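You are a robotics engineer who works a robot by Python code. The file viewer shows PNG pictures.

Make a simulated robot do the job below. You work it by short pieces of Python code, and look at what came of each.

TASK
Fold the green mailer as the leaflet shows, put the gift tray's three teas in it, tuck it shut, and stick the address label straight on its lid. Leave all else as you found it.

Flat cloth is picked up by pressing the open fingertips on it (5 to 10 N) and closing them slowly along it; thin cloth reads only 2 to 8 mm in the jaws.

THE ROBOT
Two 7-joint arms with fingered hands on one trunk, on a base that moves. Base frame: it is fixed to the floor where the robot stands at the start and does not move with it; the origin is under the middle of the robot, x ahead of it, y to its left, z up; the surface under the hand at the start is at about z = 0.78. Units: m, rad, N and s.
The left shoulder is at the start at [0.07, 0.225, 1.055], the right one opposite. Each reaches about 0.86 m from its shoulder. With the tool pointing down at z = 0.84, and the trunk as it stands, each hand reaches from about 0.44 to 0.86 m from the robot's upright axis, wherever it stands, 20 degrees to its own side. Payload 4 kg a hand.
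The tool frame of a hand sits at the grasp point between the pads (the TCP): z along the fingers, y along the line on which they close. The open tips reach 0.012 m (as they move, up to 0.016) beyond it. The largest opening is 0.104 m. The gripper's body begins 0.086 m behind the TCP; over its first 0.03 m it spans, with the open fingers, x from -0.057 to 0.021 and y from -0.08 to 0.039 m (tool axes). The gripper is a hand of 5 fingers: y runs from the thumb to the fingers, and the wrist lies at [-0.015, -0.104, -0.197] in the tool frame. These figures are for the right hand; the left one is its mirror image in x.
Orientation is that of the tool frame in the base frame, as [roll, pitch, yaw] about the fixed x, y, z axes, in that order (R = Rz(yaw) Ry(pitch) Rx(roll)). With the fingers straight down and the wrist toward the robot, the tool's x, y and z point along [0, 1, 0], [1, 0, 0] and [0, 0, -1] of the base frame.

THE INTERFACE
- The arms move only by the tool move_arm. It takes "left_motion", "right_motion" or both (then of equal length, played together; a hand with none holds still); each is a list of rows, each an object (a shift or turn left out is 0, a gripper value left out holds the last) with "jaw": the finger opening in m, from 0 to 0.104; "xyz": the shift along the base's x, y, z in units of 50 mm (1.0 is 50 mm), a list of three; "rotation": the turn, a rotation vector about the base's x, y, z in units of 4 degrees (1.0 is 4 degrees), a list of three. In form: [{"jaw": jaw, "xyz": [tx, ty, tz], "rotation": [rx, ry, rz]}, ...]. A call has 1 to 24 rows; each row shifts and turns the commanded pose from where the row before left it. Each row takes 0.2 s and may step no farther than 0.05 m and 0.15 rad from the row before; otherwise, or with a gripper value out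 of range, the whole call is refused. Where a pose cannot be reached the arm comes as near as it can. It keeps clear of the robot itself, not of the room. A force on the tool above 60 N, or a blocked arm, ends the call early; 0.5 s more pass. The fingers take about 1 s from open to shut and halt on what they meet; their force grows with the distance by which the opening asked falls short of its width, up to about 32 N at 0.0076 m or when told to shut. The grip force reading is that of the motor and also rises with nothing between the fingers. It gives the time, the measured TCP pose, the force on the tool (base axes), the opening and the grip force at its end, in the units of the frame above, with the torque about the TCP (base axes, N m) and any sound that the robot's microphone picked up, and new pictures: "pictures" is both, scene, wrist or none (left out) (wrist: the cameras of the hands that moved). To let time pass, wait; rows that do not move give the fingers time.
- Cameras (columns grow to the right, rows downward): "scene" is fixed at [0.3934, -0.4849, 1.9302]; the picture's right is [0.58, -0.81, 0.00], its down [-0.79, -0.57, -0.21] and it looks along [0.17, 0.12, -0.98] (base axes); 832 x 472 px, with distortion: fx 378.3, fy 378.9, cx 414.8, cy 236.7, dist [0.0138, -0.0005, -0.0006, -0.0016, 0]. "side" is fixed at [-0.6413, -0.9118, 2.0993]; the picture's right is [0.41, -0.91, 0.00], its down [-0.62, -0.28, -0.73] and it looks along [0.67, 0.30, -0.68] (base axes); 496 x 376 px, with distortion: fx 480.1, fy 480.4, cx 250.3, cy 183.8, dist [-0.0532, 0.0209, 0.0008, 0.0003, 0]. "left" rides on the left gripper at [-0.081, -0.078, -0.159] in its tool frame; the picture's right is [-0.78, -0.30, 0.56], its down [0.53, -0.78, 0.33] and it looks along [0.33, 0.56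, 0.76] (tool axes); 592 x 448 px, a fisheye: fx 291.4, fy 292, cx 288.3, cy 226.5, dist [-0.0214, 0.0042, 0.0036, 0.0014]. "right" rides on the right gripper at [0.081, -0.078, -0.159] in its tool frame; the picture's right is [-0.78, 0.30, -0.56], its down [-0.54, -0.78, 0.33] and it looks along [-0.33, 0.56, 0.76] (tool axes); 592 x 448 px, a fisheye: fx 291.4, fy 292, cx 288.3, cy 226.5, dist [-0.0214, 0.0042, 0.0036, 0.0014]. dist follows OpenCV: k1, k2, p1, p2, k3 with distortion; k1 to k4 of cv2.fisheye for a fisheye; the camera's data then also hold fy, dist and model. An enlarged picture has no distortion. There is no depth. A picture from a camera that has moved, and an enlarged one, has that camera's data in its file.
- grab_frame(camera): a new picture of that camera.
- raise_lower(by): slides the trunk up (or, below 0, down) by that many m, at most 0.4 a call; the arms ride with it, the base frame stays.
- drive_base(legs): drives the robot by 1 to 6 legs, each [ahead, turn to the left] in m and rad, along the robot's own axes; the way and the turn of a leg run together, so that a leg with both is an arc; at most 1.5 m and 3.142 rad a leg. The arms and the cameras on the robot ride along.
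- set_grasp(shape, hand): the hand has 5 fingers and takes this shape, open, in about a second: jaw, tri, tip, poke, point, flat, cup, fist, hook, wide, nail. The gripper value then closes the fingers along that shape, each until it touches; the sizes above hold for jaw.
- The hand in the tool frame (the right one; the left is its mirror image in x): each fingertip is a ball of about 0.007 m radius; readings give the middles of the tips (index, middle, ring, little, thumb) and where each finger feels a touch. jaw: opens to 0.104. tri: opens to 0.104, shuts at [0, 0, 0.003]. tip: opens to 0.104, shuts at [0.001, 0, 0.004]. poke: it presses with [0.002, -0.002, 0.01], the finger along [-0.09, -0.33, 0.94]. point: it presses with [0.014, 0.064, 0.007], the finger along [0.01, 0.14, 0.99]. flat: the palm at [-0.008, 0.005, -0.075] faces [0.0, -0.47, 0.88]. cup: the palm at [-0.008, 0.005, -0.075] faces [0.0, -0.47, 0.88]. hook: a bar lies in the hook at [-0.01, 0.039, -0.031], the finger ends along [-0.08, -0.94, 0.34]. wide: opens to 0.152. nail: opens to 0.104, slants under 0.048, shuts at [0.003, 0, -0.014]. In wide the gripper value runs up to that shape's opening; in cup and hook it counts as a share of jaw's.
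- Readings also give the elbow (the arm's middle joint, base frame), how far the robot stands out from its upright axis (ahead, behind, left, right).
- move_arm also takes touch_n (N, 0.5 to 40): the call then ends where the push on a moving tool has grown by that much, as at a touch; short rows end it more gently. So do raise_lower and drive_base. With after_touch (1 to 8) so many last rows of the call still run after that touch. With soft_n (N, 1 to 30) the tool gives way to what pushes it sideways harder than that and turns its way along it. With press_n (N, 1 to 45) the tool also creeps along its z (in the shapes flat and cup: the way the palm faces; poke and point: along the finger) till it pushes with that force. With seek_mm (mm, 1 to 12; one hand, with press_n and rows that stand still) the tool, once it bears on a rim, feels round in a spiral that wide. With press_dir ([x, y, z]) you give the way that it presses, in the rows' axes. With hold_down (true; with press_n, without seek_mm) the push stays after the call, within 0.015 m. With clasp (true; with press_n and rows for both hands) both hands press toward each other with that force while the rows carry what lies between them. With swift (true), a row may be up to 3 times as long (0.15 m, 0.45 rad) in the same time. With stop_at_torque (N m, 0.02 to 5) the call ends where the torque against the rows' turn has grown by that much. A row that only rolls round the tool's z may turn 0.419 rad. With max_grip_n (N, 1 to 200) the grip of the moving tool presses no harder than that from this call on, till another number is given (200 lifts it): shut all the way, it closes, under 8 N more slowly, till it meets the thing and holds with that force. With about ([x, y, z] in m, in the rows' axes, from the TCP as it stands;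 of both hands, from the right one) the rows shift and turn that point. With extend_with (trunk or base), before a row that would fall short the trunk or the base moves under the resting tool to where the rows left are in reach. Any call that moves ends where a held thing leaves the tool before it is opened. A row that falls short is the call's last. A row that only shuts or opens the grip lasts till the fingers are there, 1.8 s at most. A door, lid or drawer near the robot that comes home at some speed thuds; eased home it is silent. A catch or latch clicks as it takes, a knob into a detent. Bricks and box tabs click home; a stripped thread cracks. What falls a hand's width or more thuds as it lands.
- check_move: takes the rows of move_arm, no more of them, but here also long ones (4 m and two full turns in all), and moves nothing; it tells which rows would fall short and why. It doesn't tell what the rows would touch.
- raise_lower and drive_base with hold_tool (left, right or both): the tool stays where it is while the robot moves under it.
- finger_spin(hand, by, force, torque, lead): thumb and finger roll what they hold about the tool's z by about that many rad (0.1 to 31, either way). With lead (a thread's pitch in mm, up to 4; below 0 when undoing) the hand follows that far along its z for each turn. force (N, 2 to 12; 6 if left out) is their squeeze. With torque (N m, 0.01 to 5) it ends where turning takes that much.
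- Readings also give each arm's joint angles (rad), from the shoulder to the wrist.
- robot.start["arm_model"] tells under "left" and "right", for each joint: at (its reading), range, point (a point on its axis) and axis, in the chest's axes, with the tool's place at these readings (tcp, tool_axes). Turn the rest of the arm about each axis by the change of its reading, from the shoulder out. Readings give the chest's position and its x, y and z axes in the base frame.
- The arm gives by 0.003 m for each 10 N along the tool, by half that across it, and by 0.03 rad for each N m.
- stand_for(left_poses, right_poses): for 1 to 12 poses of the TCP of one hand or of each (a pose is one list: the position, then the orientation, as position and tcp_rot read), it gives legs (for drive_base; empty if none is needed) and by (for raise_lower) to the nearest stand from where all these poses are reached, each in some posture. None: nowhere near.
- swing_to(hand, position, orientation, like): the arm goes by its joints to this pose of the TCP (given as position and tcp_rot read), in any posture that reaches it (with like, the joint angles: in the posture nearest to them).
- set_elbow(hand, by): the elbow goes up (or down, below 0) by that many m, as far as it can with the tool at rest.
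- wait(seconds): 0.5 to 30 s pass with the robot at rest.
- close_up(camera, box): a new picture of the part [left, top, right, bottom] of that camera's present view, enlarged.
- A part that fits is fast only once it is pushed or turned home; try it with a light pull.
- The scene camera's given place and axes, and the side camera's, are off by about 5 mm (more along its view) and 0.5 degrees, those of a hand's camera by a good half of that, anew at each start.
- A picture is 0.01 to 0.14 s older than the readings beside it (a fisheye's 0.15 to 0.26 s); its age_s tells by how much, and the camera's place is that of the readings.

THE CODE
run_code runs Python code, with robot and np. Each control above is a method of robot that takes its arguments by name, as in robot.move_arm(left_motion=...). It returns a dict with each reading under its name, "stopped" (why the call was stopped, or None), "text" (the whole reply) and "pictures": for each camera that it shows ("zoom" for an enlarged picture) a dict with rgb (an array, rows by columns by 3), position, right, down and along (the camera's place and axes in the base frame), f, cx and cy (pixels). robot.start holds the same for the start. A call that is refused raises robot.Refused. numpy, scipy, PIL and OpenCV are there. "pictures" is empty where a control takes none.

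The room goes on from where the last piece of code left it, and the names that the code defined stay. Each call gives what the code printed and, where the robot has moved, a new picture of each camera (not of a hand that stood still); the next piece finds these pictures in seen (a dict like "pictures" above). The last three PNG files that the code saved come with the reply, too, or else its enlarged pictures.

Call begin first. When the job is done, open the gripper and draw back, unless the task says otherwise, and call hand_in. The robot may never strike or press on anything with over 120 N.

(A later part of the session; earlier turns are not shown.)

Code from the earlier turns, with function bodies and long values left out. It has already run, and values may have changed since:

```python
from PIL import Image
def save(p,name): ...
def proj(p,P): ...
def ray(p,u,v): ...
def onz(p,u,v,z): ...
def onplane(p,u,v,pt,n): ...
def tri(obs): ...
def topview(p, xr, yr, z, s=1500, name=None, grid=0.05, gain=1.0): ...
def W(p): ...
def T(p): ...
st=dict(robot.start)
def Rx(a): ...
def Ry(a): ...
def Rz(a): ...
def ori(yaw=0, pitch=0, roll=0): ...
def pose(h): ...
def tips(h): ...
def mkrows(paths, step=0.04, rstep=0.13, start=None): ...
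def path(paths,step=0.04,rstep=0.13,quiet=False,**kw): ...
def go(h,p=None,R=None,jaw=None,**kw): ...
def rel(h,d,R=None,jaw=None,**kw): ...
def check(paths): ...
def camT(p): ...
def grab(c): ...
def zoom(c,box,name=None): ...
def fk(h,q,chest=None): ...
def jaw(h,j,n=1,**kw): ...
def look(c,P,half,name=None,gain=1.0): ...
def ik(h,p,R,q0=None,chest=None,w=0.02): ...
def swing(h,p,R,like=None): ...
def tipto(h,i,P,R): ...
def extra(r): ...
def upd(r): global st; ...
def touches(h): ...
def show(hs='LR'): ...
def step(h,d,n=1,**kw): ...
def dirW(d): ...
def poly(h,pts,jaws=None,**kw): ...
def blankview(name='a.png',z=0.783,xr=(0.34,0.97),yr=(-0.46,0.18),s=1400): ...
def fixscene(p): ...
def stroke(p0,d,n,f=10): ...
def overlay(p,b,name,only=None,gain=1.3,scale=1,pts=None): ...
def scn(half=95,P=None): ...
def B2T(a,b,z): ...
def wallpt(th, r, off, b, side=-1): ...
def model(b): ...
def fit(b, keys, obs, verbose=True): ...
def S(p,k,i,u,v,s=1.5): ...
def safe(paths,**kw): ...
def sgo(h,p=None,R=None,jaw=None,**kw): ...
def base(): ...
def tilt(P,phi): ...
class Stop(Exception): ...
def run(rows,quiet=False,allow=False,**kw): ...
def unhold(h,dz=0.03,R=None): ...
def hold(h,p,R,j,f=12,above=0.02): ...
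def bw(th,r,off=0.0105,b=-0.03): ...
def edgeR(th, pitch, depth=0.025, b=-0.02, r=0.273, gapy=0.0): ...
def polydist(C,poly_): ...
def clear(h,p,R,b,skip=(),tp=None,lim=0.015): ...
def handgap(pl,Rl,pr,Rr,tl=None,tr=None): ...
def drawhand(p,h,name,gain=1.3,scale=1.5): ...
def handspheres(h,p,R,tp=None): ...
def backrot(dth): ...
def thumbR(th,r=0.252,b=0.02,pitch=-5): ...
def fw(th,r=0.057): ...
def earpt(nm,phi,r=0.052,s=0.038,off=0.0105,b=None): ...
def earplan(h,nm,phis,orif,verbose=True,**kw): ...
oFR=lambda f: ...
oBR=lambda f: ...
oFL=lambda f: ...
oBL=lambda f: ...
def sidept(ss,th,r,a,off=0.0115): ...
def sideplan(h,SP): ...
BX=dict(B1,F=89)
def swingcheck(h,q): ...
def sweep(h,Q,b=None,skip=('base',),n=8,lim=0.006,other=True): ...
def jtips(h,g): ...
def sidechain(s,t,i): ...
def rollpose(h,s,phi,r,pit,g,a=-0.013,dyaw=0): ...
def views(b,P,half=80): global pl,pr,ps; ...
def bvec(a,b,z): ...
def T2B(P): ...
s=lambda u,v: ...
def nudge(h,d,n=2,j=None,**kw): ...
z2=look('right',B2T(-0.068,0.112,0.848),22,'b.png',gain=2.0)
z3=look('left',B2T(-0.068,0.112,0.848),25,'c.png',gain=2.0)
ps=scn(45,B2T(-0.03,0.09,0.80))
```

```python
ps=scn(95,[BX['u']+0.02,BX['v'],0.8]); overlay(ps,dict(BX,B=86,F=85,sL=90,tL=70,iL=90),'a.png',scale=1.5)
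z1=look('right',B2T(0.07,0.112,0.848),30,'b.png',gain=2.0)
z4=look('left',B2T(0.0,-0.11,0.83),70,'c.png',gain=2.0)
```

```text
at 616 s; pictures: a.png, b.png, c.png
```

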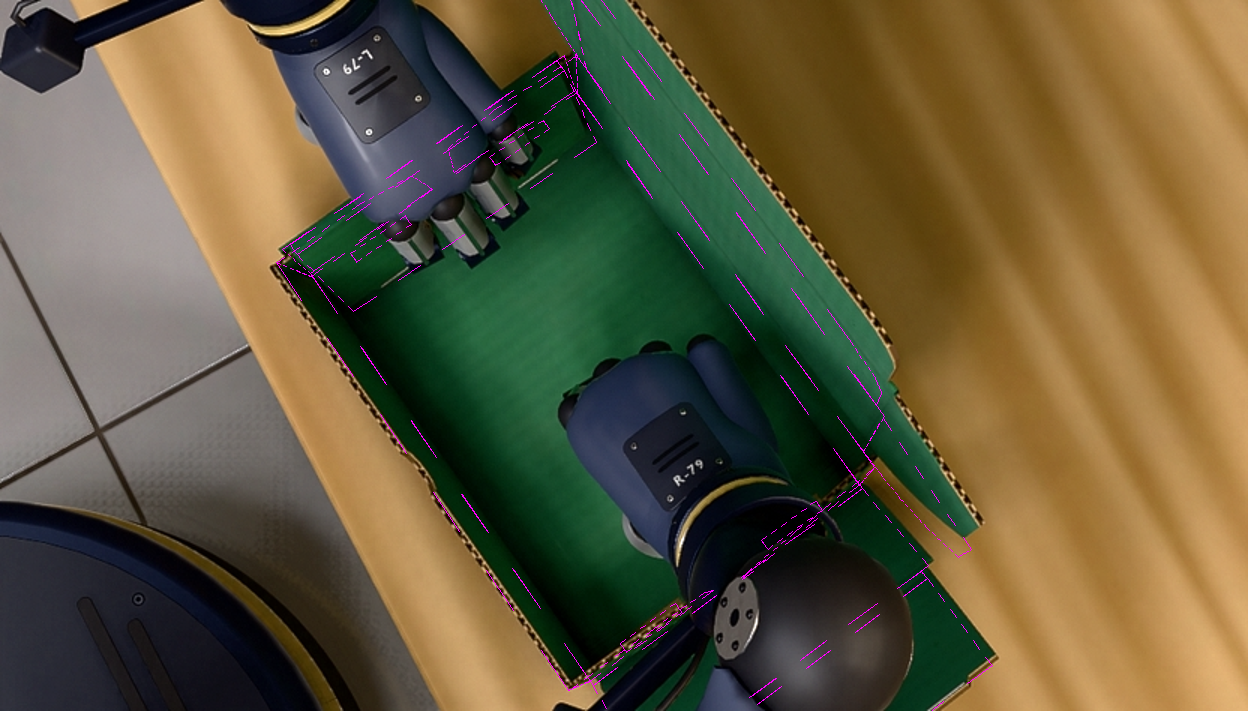

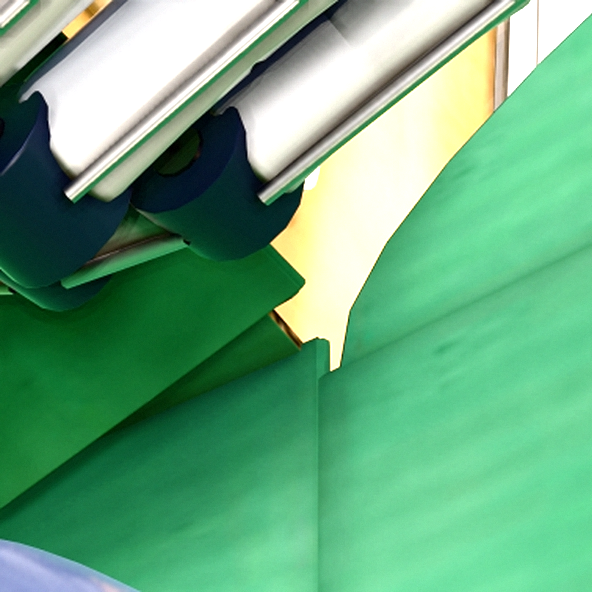

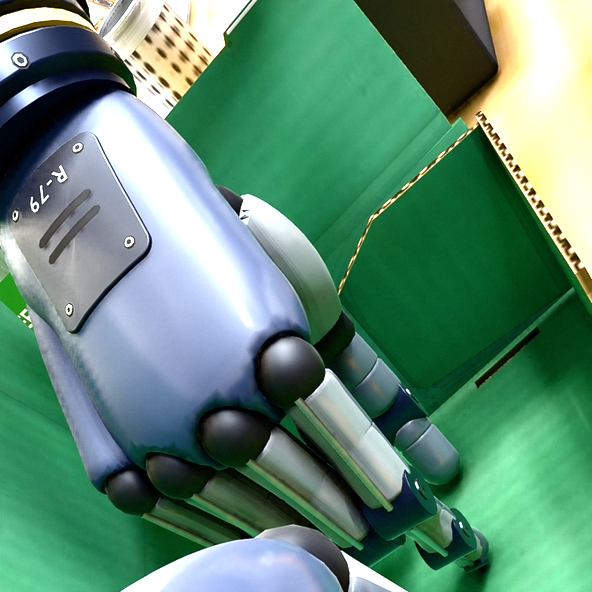

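```python
r=nudge('L',bvec(0,-0.003,0),4,j=0.028)
z2=look('right',B2T(-0.068,0.112,0.848),22,'b.png',gain=2.0)
z1=look('right',B2T(-0.05,0.09,0.787),30,'a.png',gain=2.5)
ps=scn(95,[BX['u']+0.02,BX['v'],0.8]); overlay(ps,dict(BX,B=86,F=85,sL=90,tL=70,iL=90),'c.png',scale=1.5)
```

```text
>> right_still pressing with: 15
L p [ 0.5327 -0.0062  0.8209] z [ 0.   -0.03 -1.  ] y [ 0.11 -0.99  0.03] F [ 0.2 -0.7  0.1] gap 0.0316 gf 0.0 jaw touch [None, [0.0108, 0.0157, 0.0054], [0.0283, 0.0138, 0.0019], None, None]
at 618 s; pictures: scene, left, side, b.png, a.png, c.png
```

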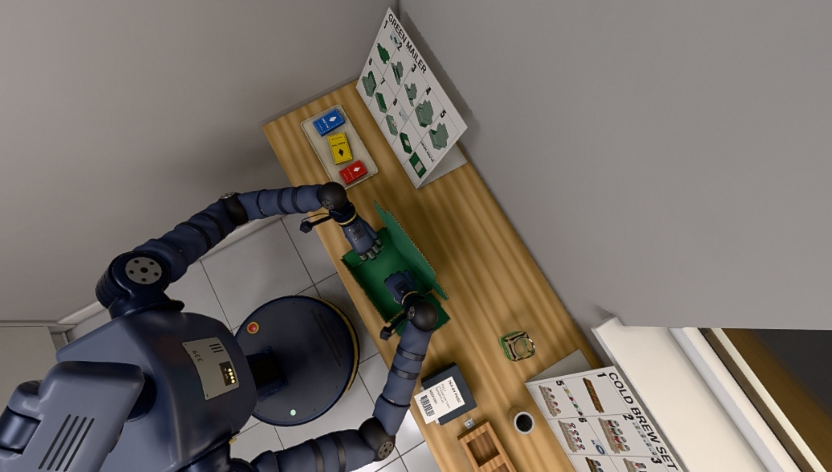

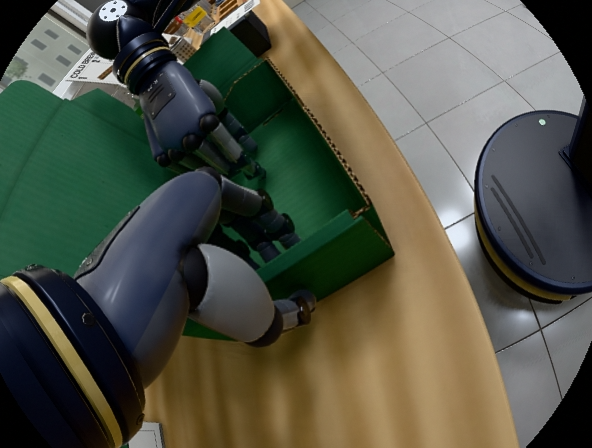

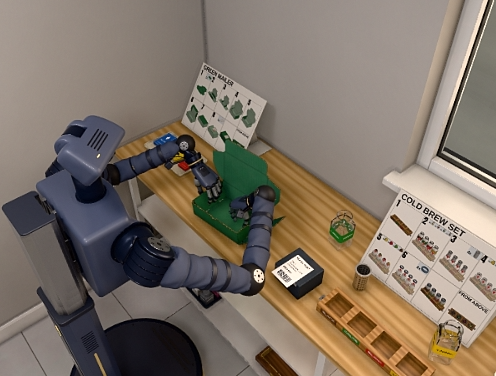

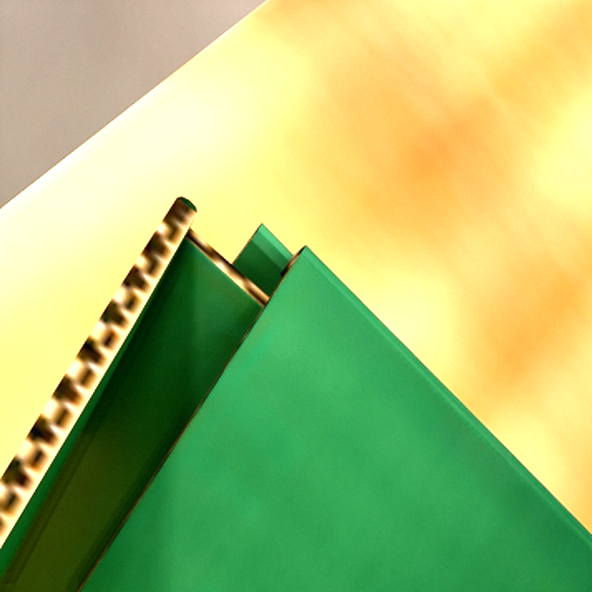

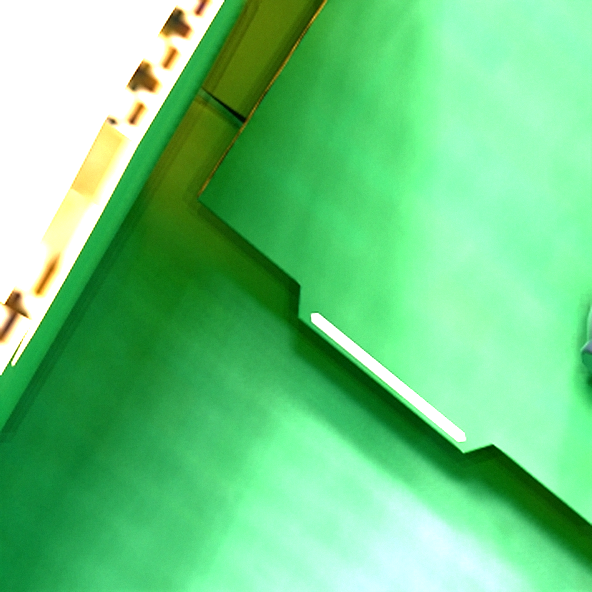

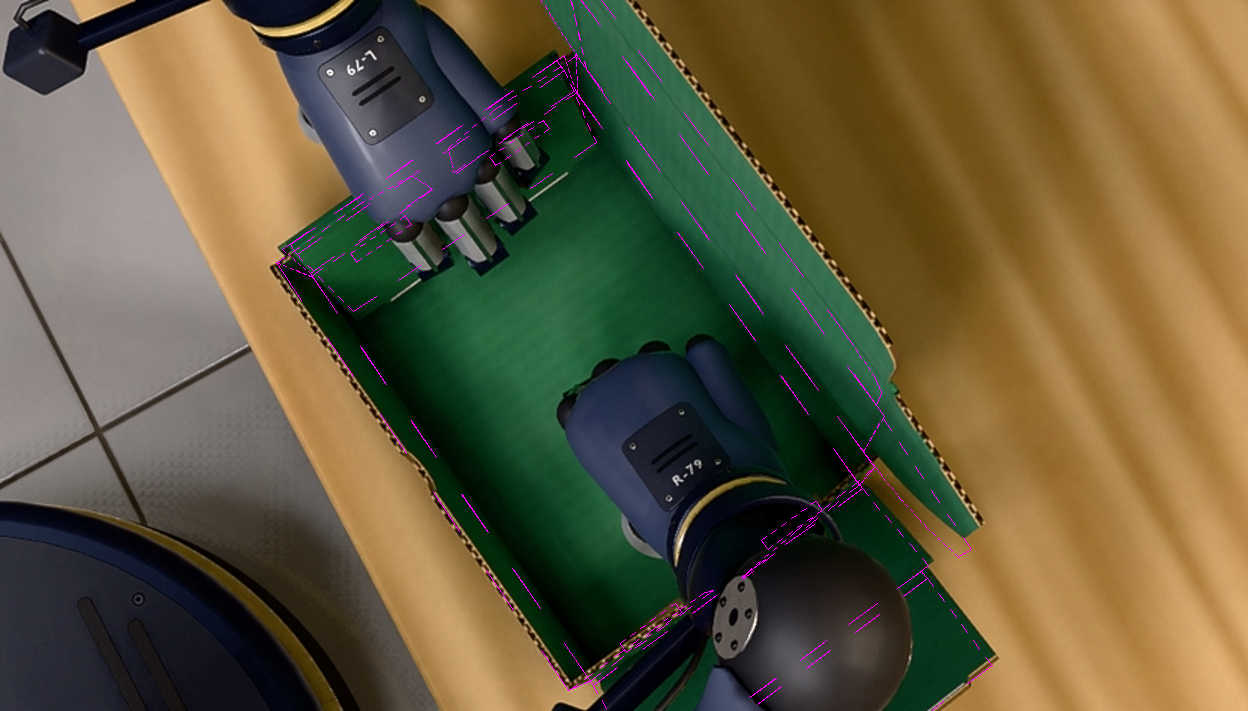

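```python
r=nudge('L',bvec(0,0.001,0),3,j=0.024)
unhold('R',0.11); show('R')
Rr=ori(90+BX['yaw'],0,-22)
Q=[(B2T(-0.035,-0.113,0.89),Rr,0.03)]
print(sweep('R',Q)); safe({'R':Q})
BX.update(sL=90,tL=65,iL=92,F=85,B=85,lid=1)
views(BX,[BX['u']+0.02,BX['v'],0.8],95)
```

```text
>> right_still pressing with: 15
L p [ 0.533  -0.0059  0.8214] z [ 0.01 -0.03 -1.  ] y [ 0.11 -0.99  0.03] F [0.4 0.3 2.1] gap 0.0206 gf 2.0 jaw touch [[-0.0057, 0.0125, 0.0054], [0.0115, 0.012, 0.0055], None, None, [-0.0003, -0.0088, 0.0029]]
R p [ 0.565  -0.1637  0.8949] z [-0.  0. -1.] y [-0.11  0.99  0.  ] F [-0.6 -0.9 -0.2] gap 0.0273 gf 0.1 tip touch None
{}
R p [ 0.5364 -0.2334  0.8897] z [ 0.38  0.04 -0.92] y [-0.1   0.99  0.  ] F [ 0.9 -0.   0.2] gap 0.0273 gf 0.0 tip touch None
at 622 s; pictures: scene, right, left, side, b.png, c.png, a.png
```

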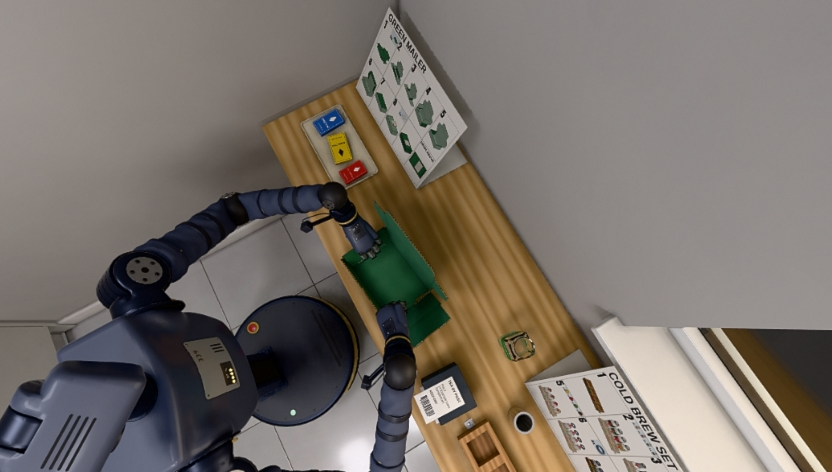

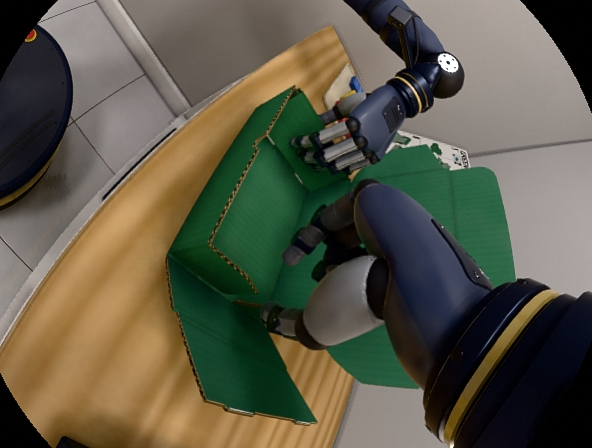

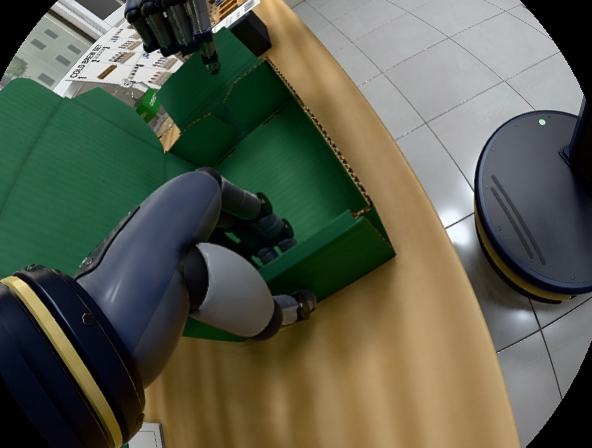

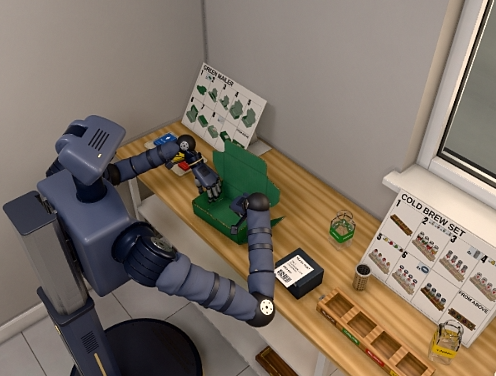

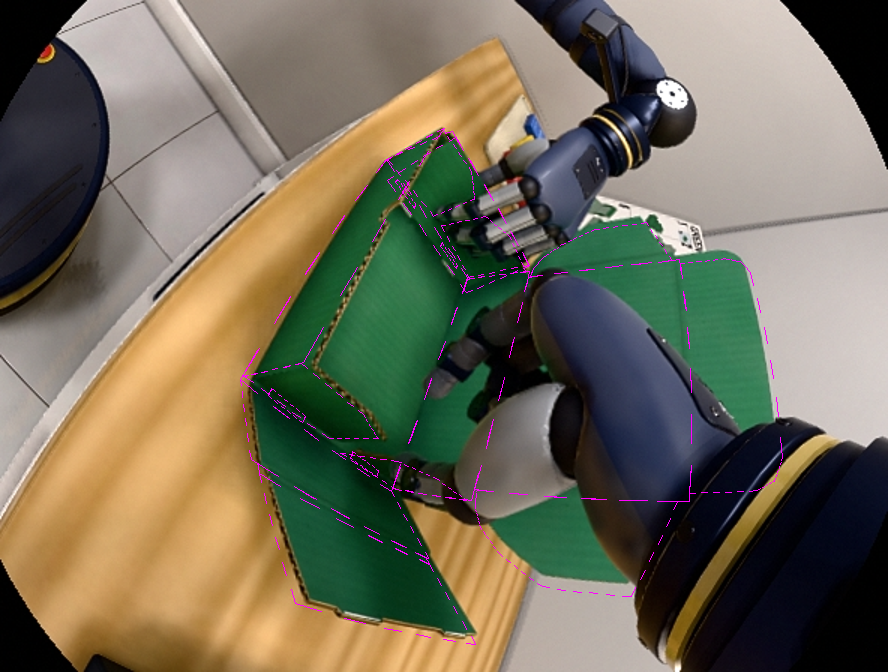

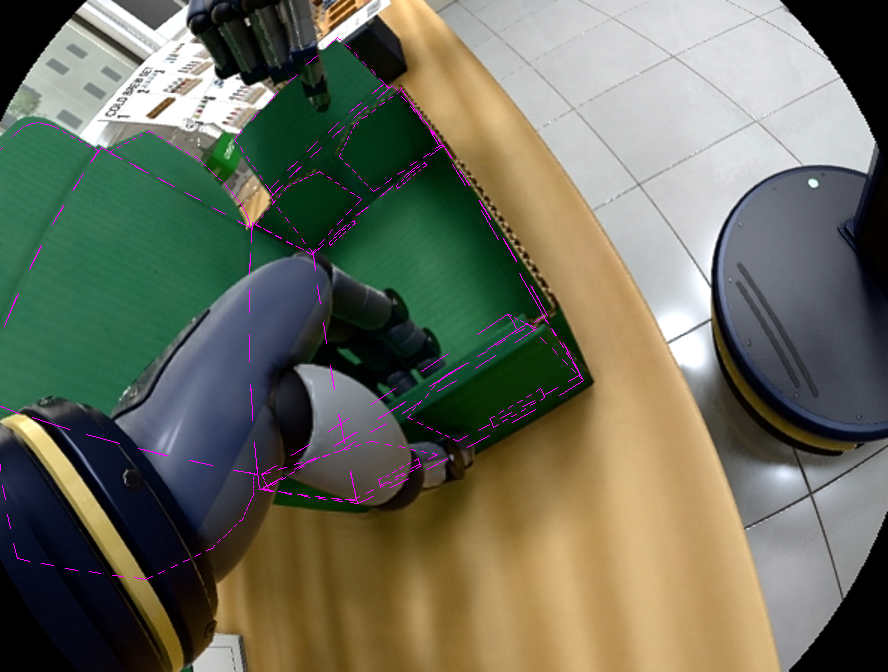

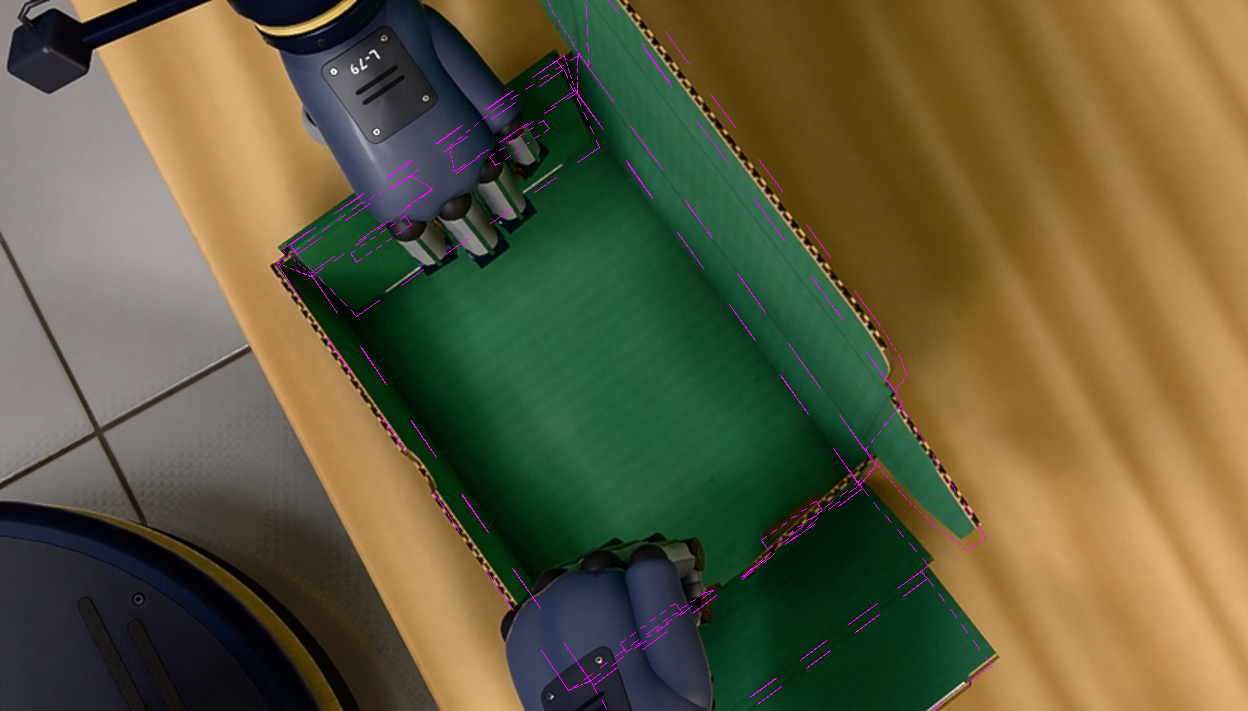

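```python
obs=[S(ps,'sR',1,931,561),S(ps,'iR',1,994,657),S(ps,'F',1,277,265),S(ps,'B',1,572,53),S(ps,'B',2,873,461),S(ps,'sL',2,282,250),S(ps,'sL',1,557,55),S(ps,'F',(1,2),510,602),S(ps,'lid',2,889,395)]
BX.update(fit(BX,['u','v','yaw','sR','F','B','lid'],obs))
Rr=ori(90+BX['yaw'],0,-22)
pe=B2T(-0.036,-0.1128,0.783+0.052)
print(sweep('R',[(pe+[0,0,0.03],Rr),(pe,Rr)],lim=0.01))
sgo('R',pe+[0,0,0.03],Rr,0.03,quiet=True); sgo('R',pe,Rr,0.03,step=0.01)
pr=grab('right'); overlay(pr,BX,'b.png',scale=1.5)
```

```text
{'u': 0.5595, 'v': -0.1141, 'yaw': 7.0, 'sR': 49.0, 'F': 85.3, 'B': 86.0, 'lid': 1.2} res [-0.   1.1  0.1  0.1 -0.5  0.1 -0.9  1.3  0.5 -0.5  0.7  0.2  0.5 -0.2
  0.1 -1.1  0.1  0.2  0.9  0.2  0.2 -0.7  0.3 -2.8 -0.1]
{(1, 'tR'): ('thumb', 7), (1, 'iR'): ('thumb', 8), (1, 'sR'): ('thumb', 7)}
R p [ 0.5384 -0.2308  0.8378] z [ 0.38  0.05 -0.93] y [-0.12  0.99  0.  ] F [-0.1  0.7  0.4] gap 0.0273 gf 0.2 tip touch None
at 624 s; pictures: scene, right, side, b.png
```

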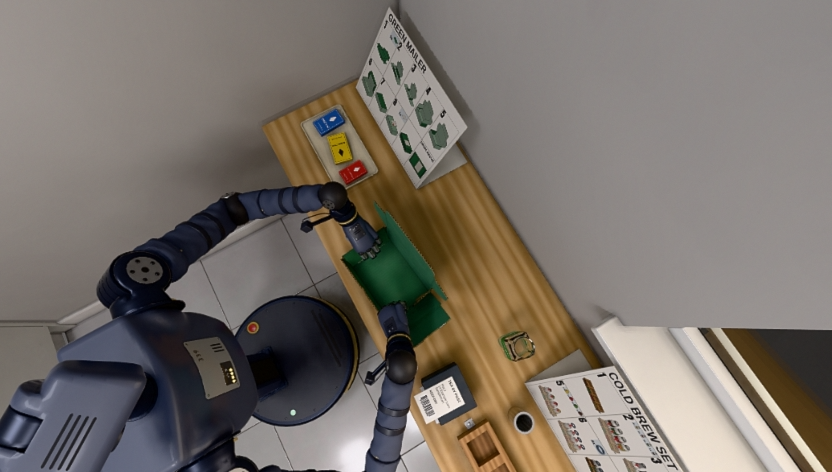

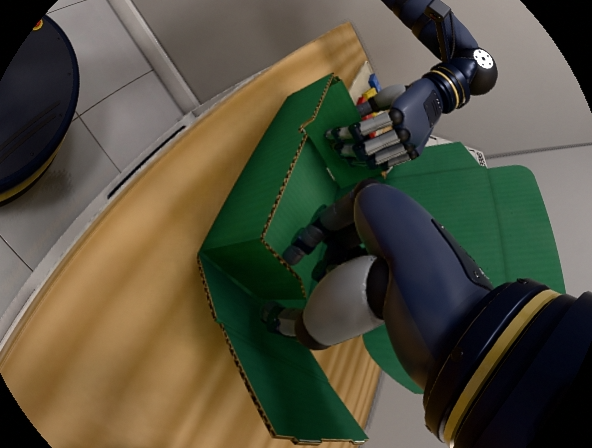

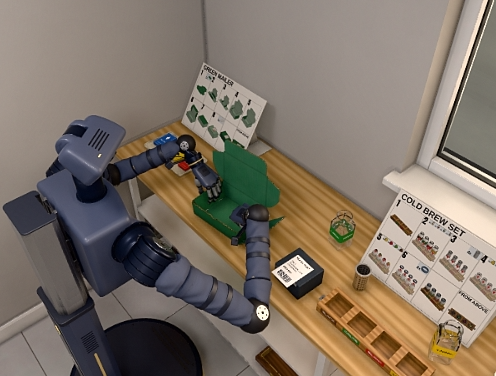

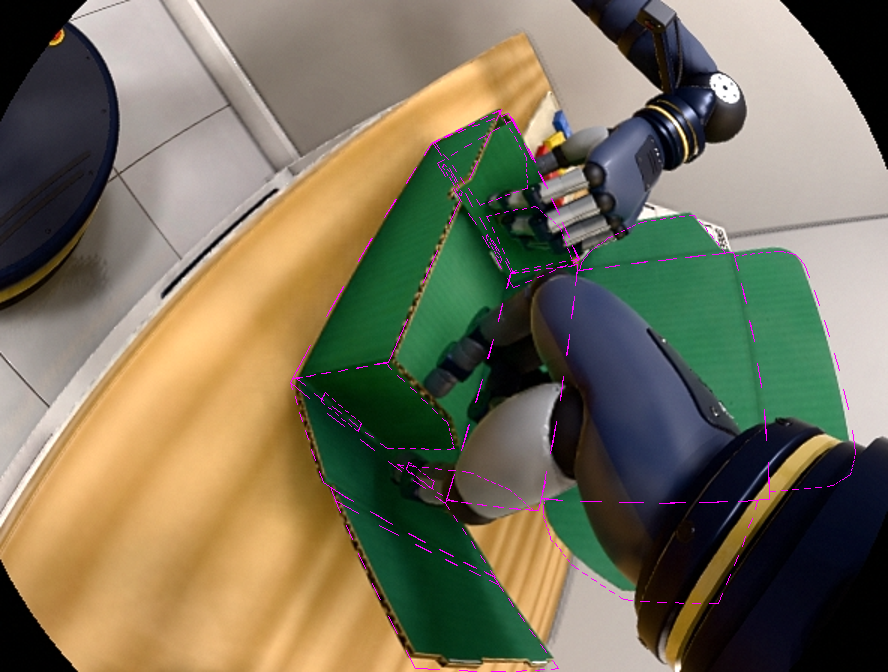

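```python
jaw('R',0.0,max_grip_n=10)
for k in range(3):
    nudge('R',bvec(0.0018,0,-0.0017),2)
show('L')
ps=scn(95,[BX['u']+0.02,BX['v'],0.8]); overlay(ps,dict(BX,F=90),'a.png',scale=1.5)
```

```text
R p [ 0.5384 -0.2311  0.838 ] z [ 0.38  0.05 -0.93] y [-0.12  0.99  0.  ] F [ 0.7  0.1 -0.3] gap 0.0 gf 10.1 tip touch [[0.0012, -0.0003, 0.0043], None, None, None, [-0.0009, -0.0048, 0.0026]]
R p [ 0.5407 -0.2288  0.8372] z [ 0.38  0.05 -0.92] y [-0.12  0.99  0.  ] F [1.6 1.5 3. ] gap 0.0 gf 10.5 tip touch [[0.0056, 0.0004, 0.0044], None, None, None, [0.0019, -0.004, 0.0026]]
R p [ 0.5411 -0.2282  0.8352] z [ 0.38  0.05 -0.92] y [-0.12  0.99  0.  ] F [1.  1.7 4.3] gap 0.0 gf 9.8 tip touch [[0.0053, -0.0014, 0.0033], None, None, None, [0.002, -0.0036, 0.0023]]
R p [ 0.5424 -0.2294  0.8346] z [ 0.38  0.05 -0.92] y [-0.12  0.99  0.  ] F [-1.3  1.9  4.1] gap 0.0 gf 10.0 tip touch [[0.0062, -0.0011, 0.0042], None, None, None, [0.0019, -0.0037, 0.003]]
L p [ 0.5338 -0.0049  0.8196] z [ 0.   -0.03 -1.  ] y [ 0.11 -0.99  0.03] F [ 0.5 -0.9  0.6] gap 0.0203 gf 0.7 jaw touch [[-0.0054, 0.0119, 0.0065], [0.0111, 0.0127, 0.0061], None, None, [-0.0003, -0.0102, 0.0036]]
at 627 s; pictures: scene, right, side, a.png
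```

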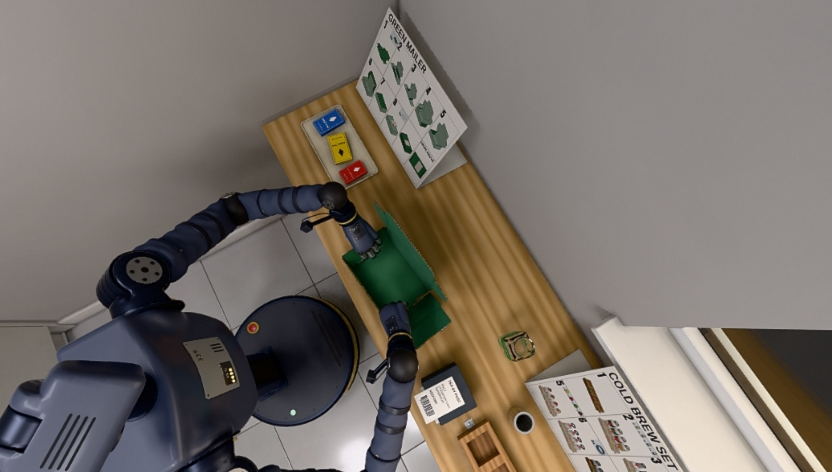

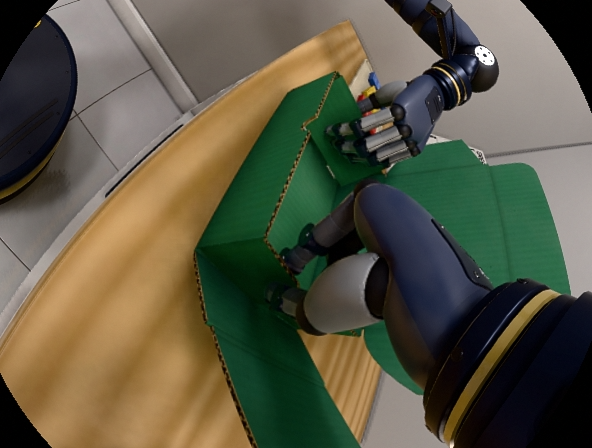

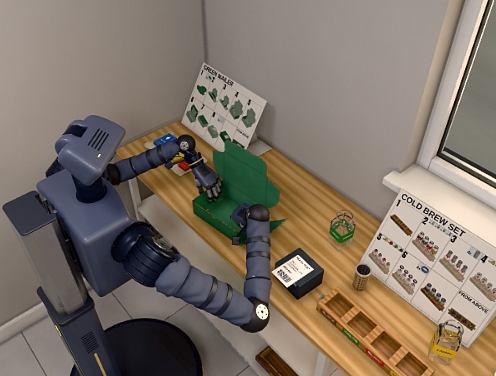

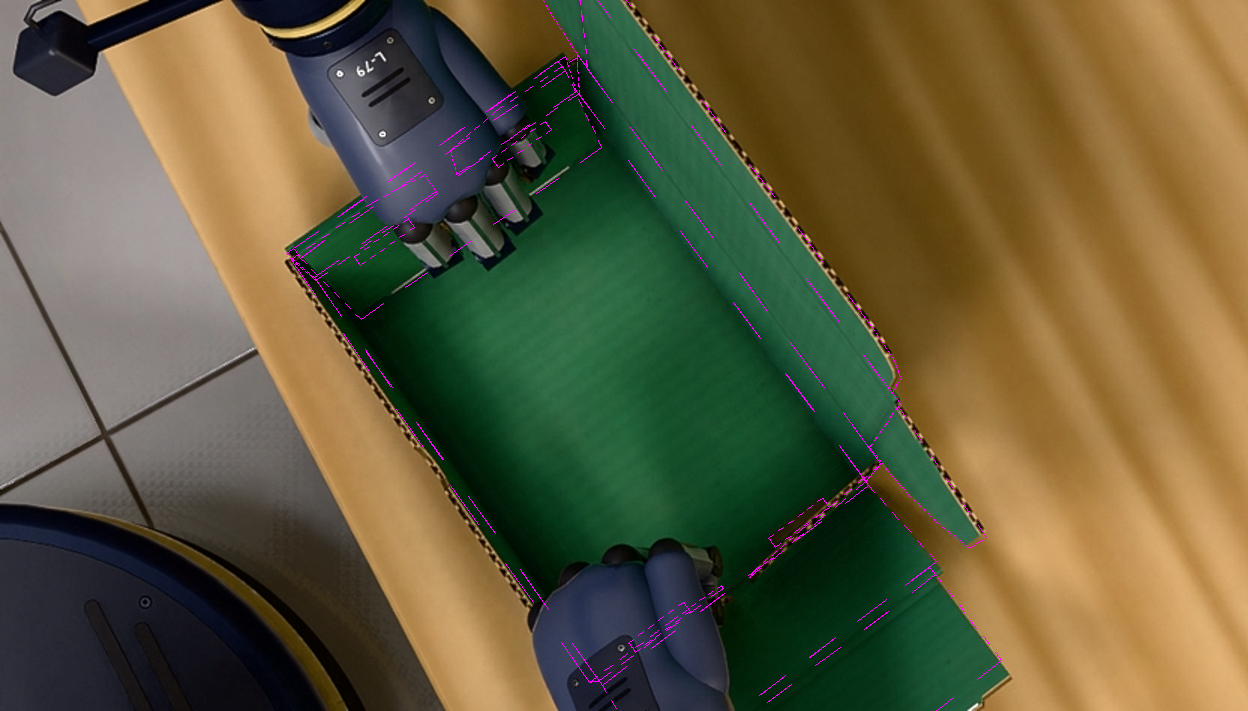

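```python
BX.update(F=89,sR=44)
jaw('R',0.025,quiet=True)
rel('R',[0,0,0.035],quiet=True)
pe=B2T(0.034,-0.1128,0.783+0.053)
Rr=ori(90+BX['yaw'],0,-26)
print(sweep('R',[(pe+[0,0,0.03],Rr),(pe,Rr)],lim=0.01))
sgo('R',pe+[0,0,0.03],Rr,quiet=True); sgo('R',pe,Rr,step=0.01)
jaw('R',0.0,max_grip_n=12)
for k in range(3):
    nudge('R',bvec(-0.0018,0,-0.0017),2)
show('L')
ps=scn(95,[BX['u']+0.02,BX['v'],0.8]); overlay(ps,dict(BX,B=90),'a.png',scale=1.5)
```

```text
{}
R p [ 0.6074 -0.2215  0.8358] z [ 0.44  0.05 -0.9 ] y [-0.12  0.99 -0.  ] F [-0.1  0.4 -0.6] gap 0.0248 gf 0.0 tip touch None
R p [ 0.6075 -0.2217  0.836 ] z [ 0.44  0.05 -0.9 ] y [-0.12  0.99 -0.  ] F [ 0.4 -0.3  0.4] gap 0.0 gf 12.3 tip touch [[0.0008, -0.0019, 0.0039], None, None, None, [0.001, -0.0054, 0.0028]]
R p [ 0.6033 -0.2223  0.8335] z [ 0.44  0.05 -0.9 ] y [-0.12  0.99  0.  ] F [ 0.3 -0.5 -0.7] gap 0.0 gf 11.6 tip touch [[0.0058, -0.0002, 0.0041], None, None, None, [0.0018, -0.0036, 0.0027]]
R p [ 0.6039 -0.2223  0.8335] z [ 0.44  0.05 -0.9 ] y [-0.12  0.99  0.  ] F [-0.4  0.4  0.1] gap 0.0 gf 11.6 tip touch [[0.0021, 0.0003, 0.0039], None, None, None, [0.0015, -0.0031, 0.0029]]
R p [ 0.6003 -0.2214  0.8317] z [ 0.44  0.05 -0.9 ] y [-0.12  0.99  0.  ] F [-0.6 -0.3 -0.1] gap 0.0 gf 12.2 tip touch [[0.0012, 0.0012, 0.0042], None, None, None, [0.001, -0.0031, 0.0028]]
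L p [ 0.5342 -0.005   0.8194] z [ 0.   -0.03 -1.  ] y [ 0.11 -0.99  0.03] F [-0.1  0.2  1.2] gap 0.0213 gf 0.3 jaw touch [[-0.0064, 0.0122, 0.0064], [0.0111, 0.0118, 0.0064], None, None, [0.0003, -0.0114, 0.0029]]
at 637 s; pictures: scene, right, side, a.png
```

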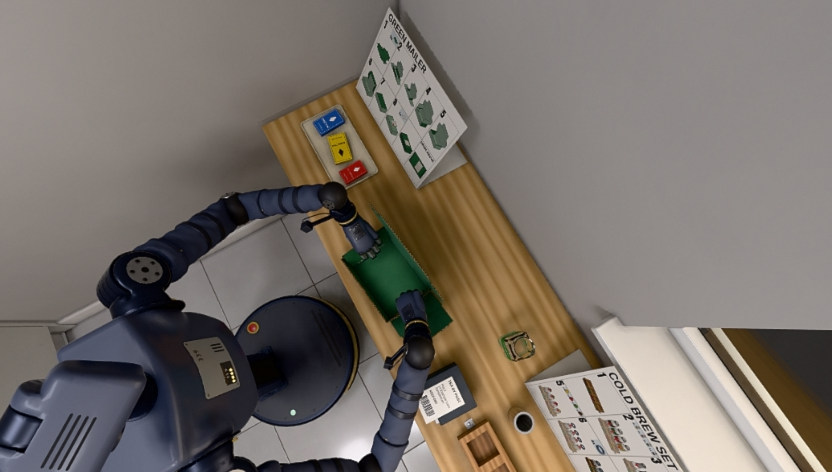

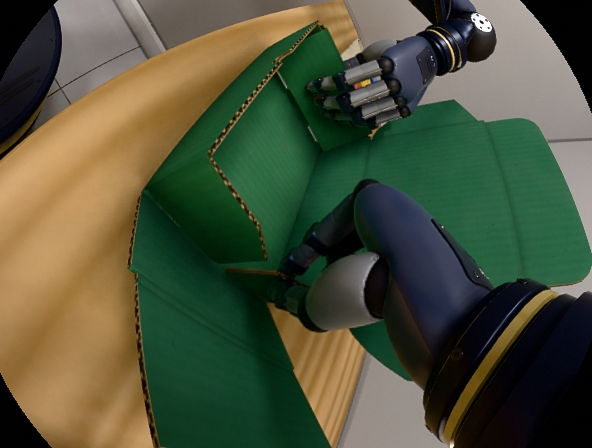

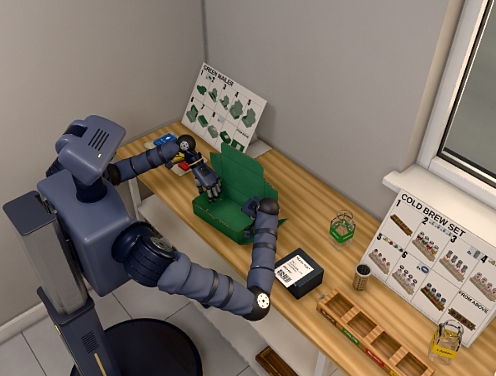

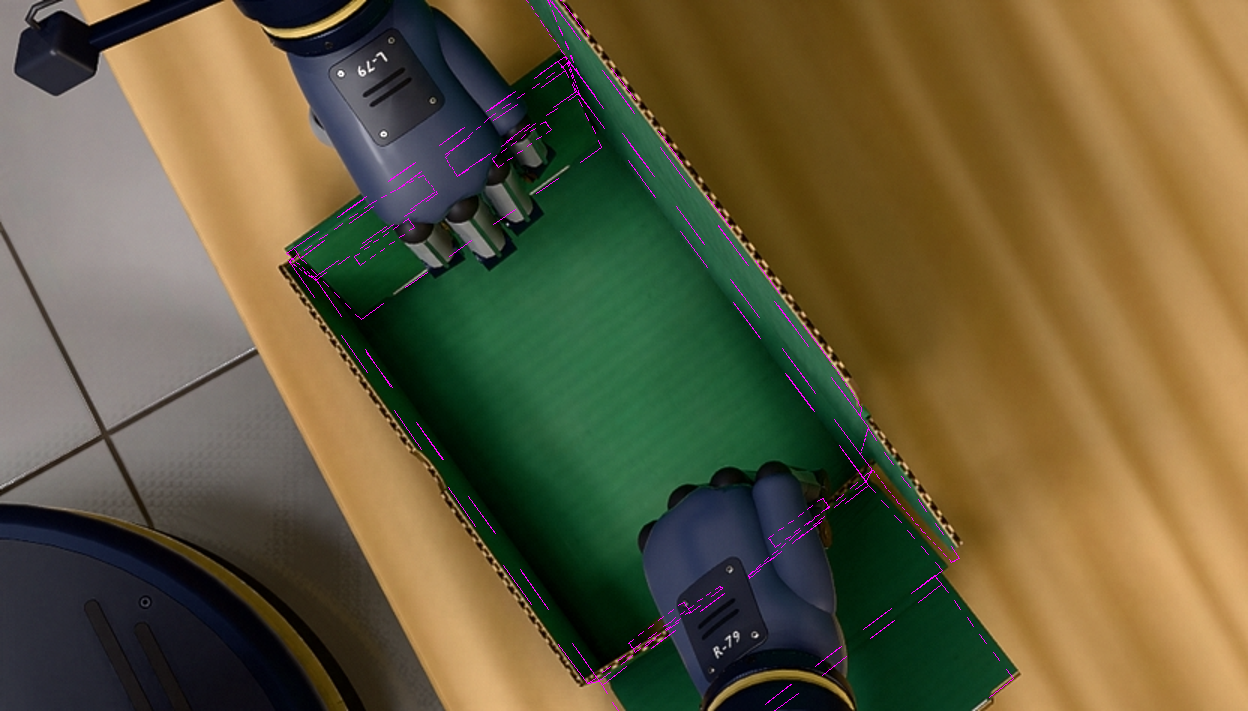

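```python
BX.update(F=86,B=89.5)
for g,db in [(0.017,0.001),(0.013,0.001),(0.008,0.001)]:
    nudge('L',bvec(0,db,0),3,j=g)
show('R')
ps=scn(95,[BX['u']+0.02,BX['v'],0.8]); overlay(ps,BX,'a.png',scale=1.5)
z1=look('right',B2T(0.0,0.1,0.81),90,'b.png',gain=2.0)
```

```text
L p [ 0.5329 -0.0024  0.8202] z [ 0.   -0.03 -1.  ] y [ 0.11 -0.99  0.03] F [-0.  -0.4 -0.7] gap 0.0144 gf 0.6 jaw touch [None, [0.0117, 0.0091, 0.0055], None, None, [-0.0002, -0.0055, 0.0029]]
L p [ 0.5315 -0.0028  0.822 ] z [ 0.   -0.03 -1.  ] y [ 0.11 -0.99  0.03] F [ 0.   0.  -0.1] gap 0.0107 gf 0.8 jaw touch [[-0.0056, 0.0076, 0.004], [0.0116, 0.0073, 0.0052], None, None, [-0.0008, -0.0045, 0.0032]]
L p [ 0.5324 -0.0018  0.821 ] z [ 0.   -0.03 -1.  ] y [ 0.11 -0.99  0.03] F [-0.7 -0.9  0.6] gap 0.0093 gf 12.8 jaw touch [[-0.0058, 0.0071, 0.0034], [0.0113, 0.0059, 0.0029], None, [0.0427, 0.0048, -0.0115], [-0.0003, -0.0027, 0.0019]]
R p [ 0.6006 -0.2214  0.8316] z [ 0.44  0.05 -0.9 ] y [-0.12  0.99 -0.  ] F [0.2 0.5 0.6] gap 0.0 gf 12.0 tip touch [[0.0023, 0.0011, 0.0039], None, None, None, [0.0014, -0.0025, 0.003]]
at 641 s; pictures: scene, left, side, a.png, b.png
```

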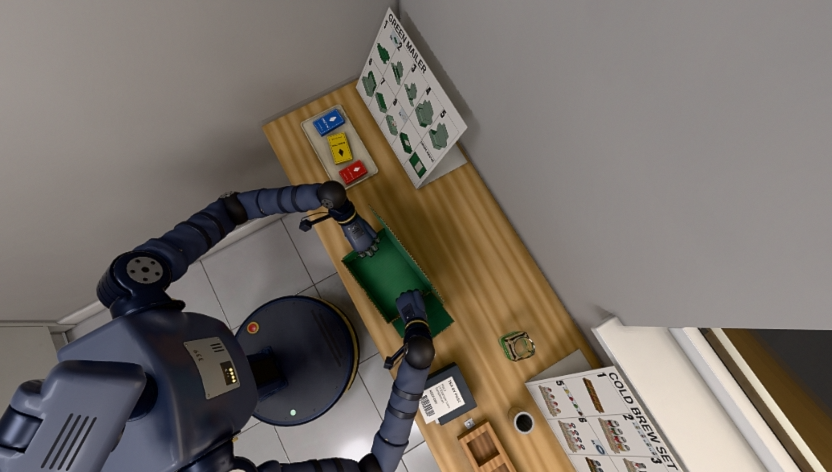

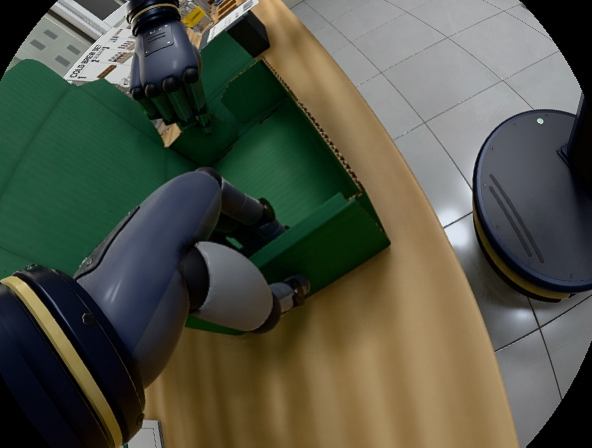

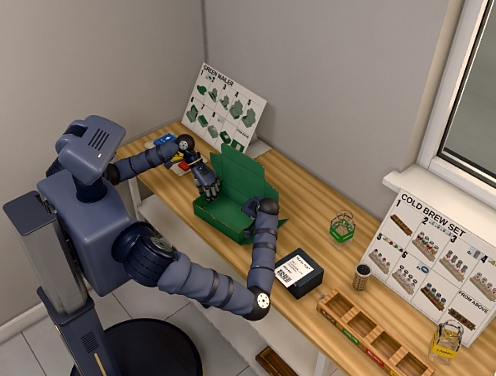

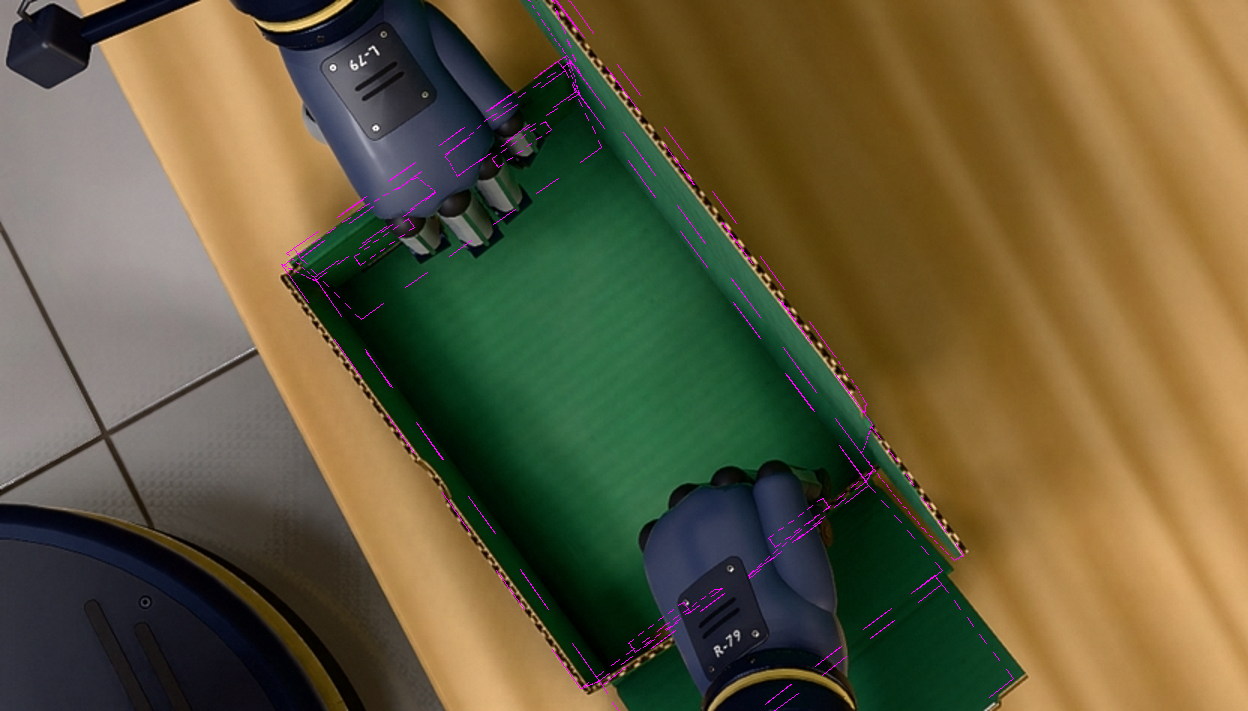

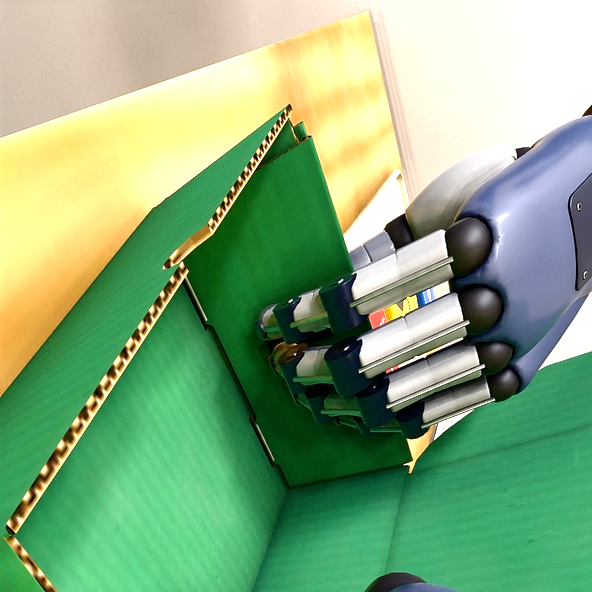

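```python
r=nudge('L',bvec(0,0,0),3,j=0.0)
print([l for l in r['text'].split('\n') if not l.startswith(('left_','right_'))])
z1=look('right',B2T(0.04,0.108,0.785),25,'a.png',gain=3.0)
z2=look('right',B2T(-0.068,0.112,0.848),20,'b.png',gain=2.0)
ps=scn(35,B2T(-0.04,0.10,0.80)); Image.fromarray(np.clip(ps['rgb']*2.2,0,255).astype(np.uint8)).save('c.png')
```

```text
L p [ 0.5326 -0.0018  0.8211] z [ 0.   -0.03 -1.  ] y [ 0.11 -0.99  0.03] F [ 0.2 -0.  -0.5] gap 0.0073 gf 31.9 jaw touch [[-0.012, 0.0052, 0.0033], [0.0102, 0.0053, 0.0035], [0.0269, 0.0055, -0.0007], [0.0407, 0.0044, -0.0131], [-0.0029, -0.0031, 0.002]]
['time_s: 641.6', "left joints allow a turn about the tool's z of: [2.443, -2.269]", 'trunk travel left (down, up): [-0.637, 0.303]', 'robot x, y, heading: [-0.0336, -0.1424, -0.418]', 'stands out: [0.597, 0.27, 0.465, 0.472]', 'chest position: [-0.03, -0.1422, 1.1416]', 'chest axes: [[0.9132, -0.4076, -0.0002], [0.4076, 0.9132, 0.0], [0.0002, -0.0001, 1.0]]']
at 642 s; pictures: scene, side, a.png, b.png, c.png
```

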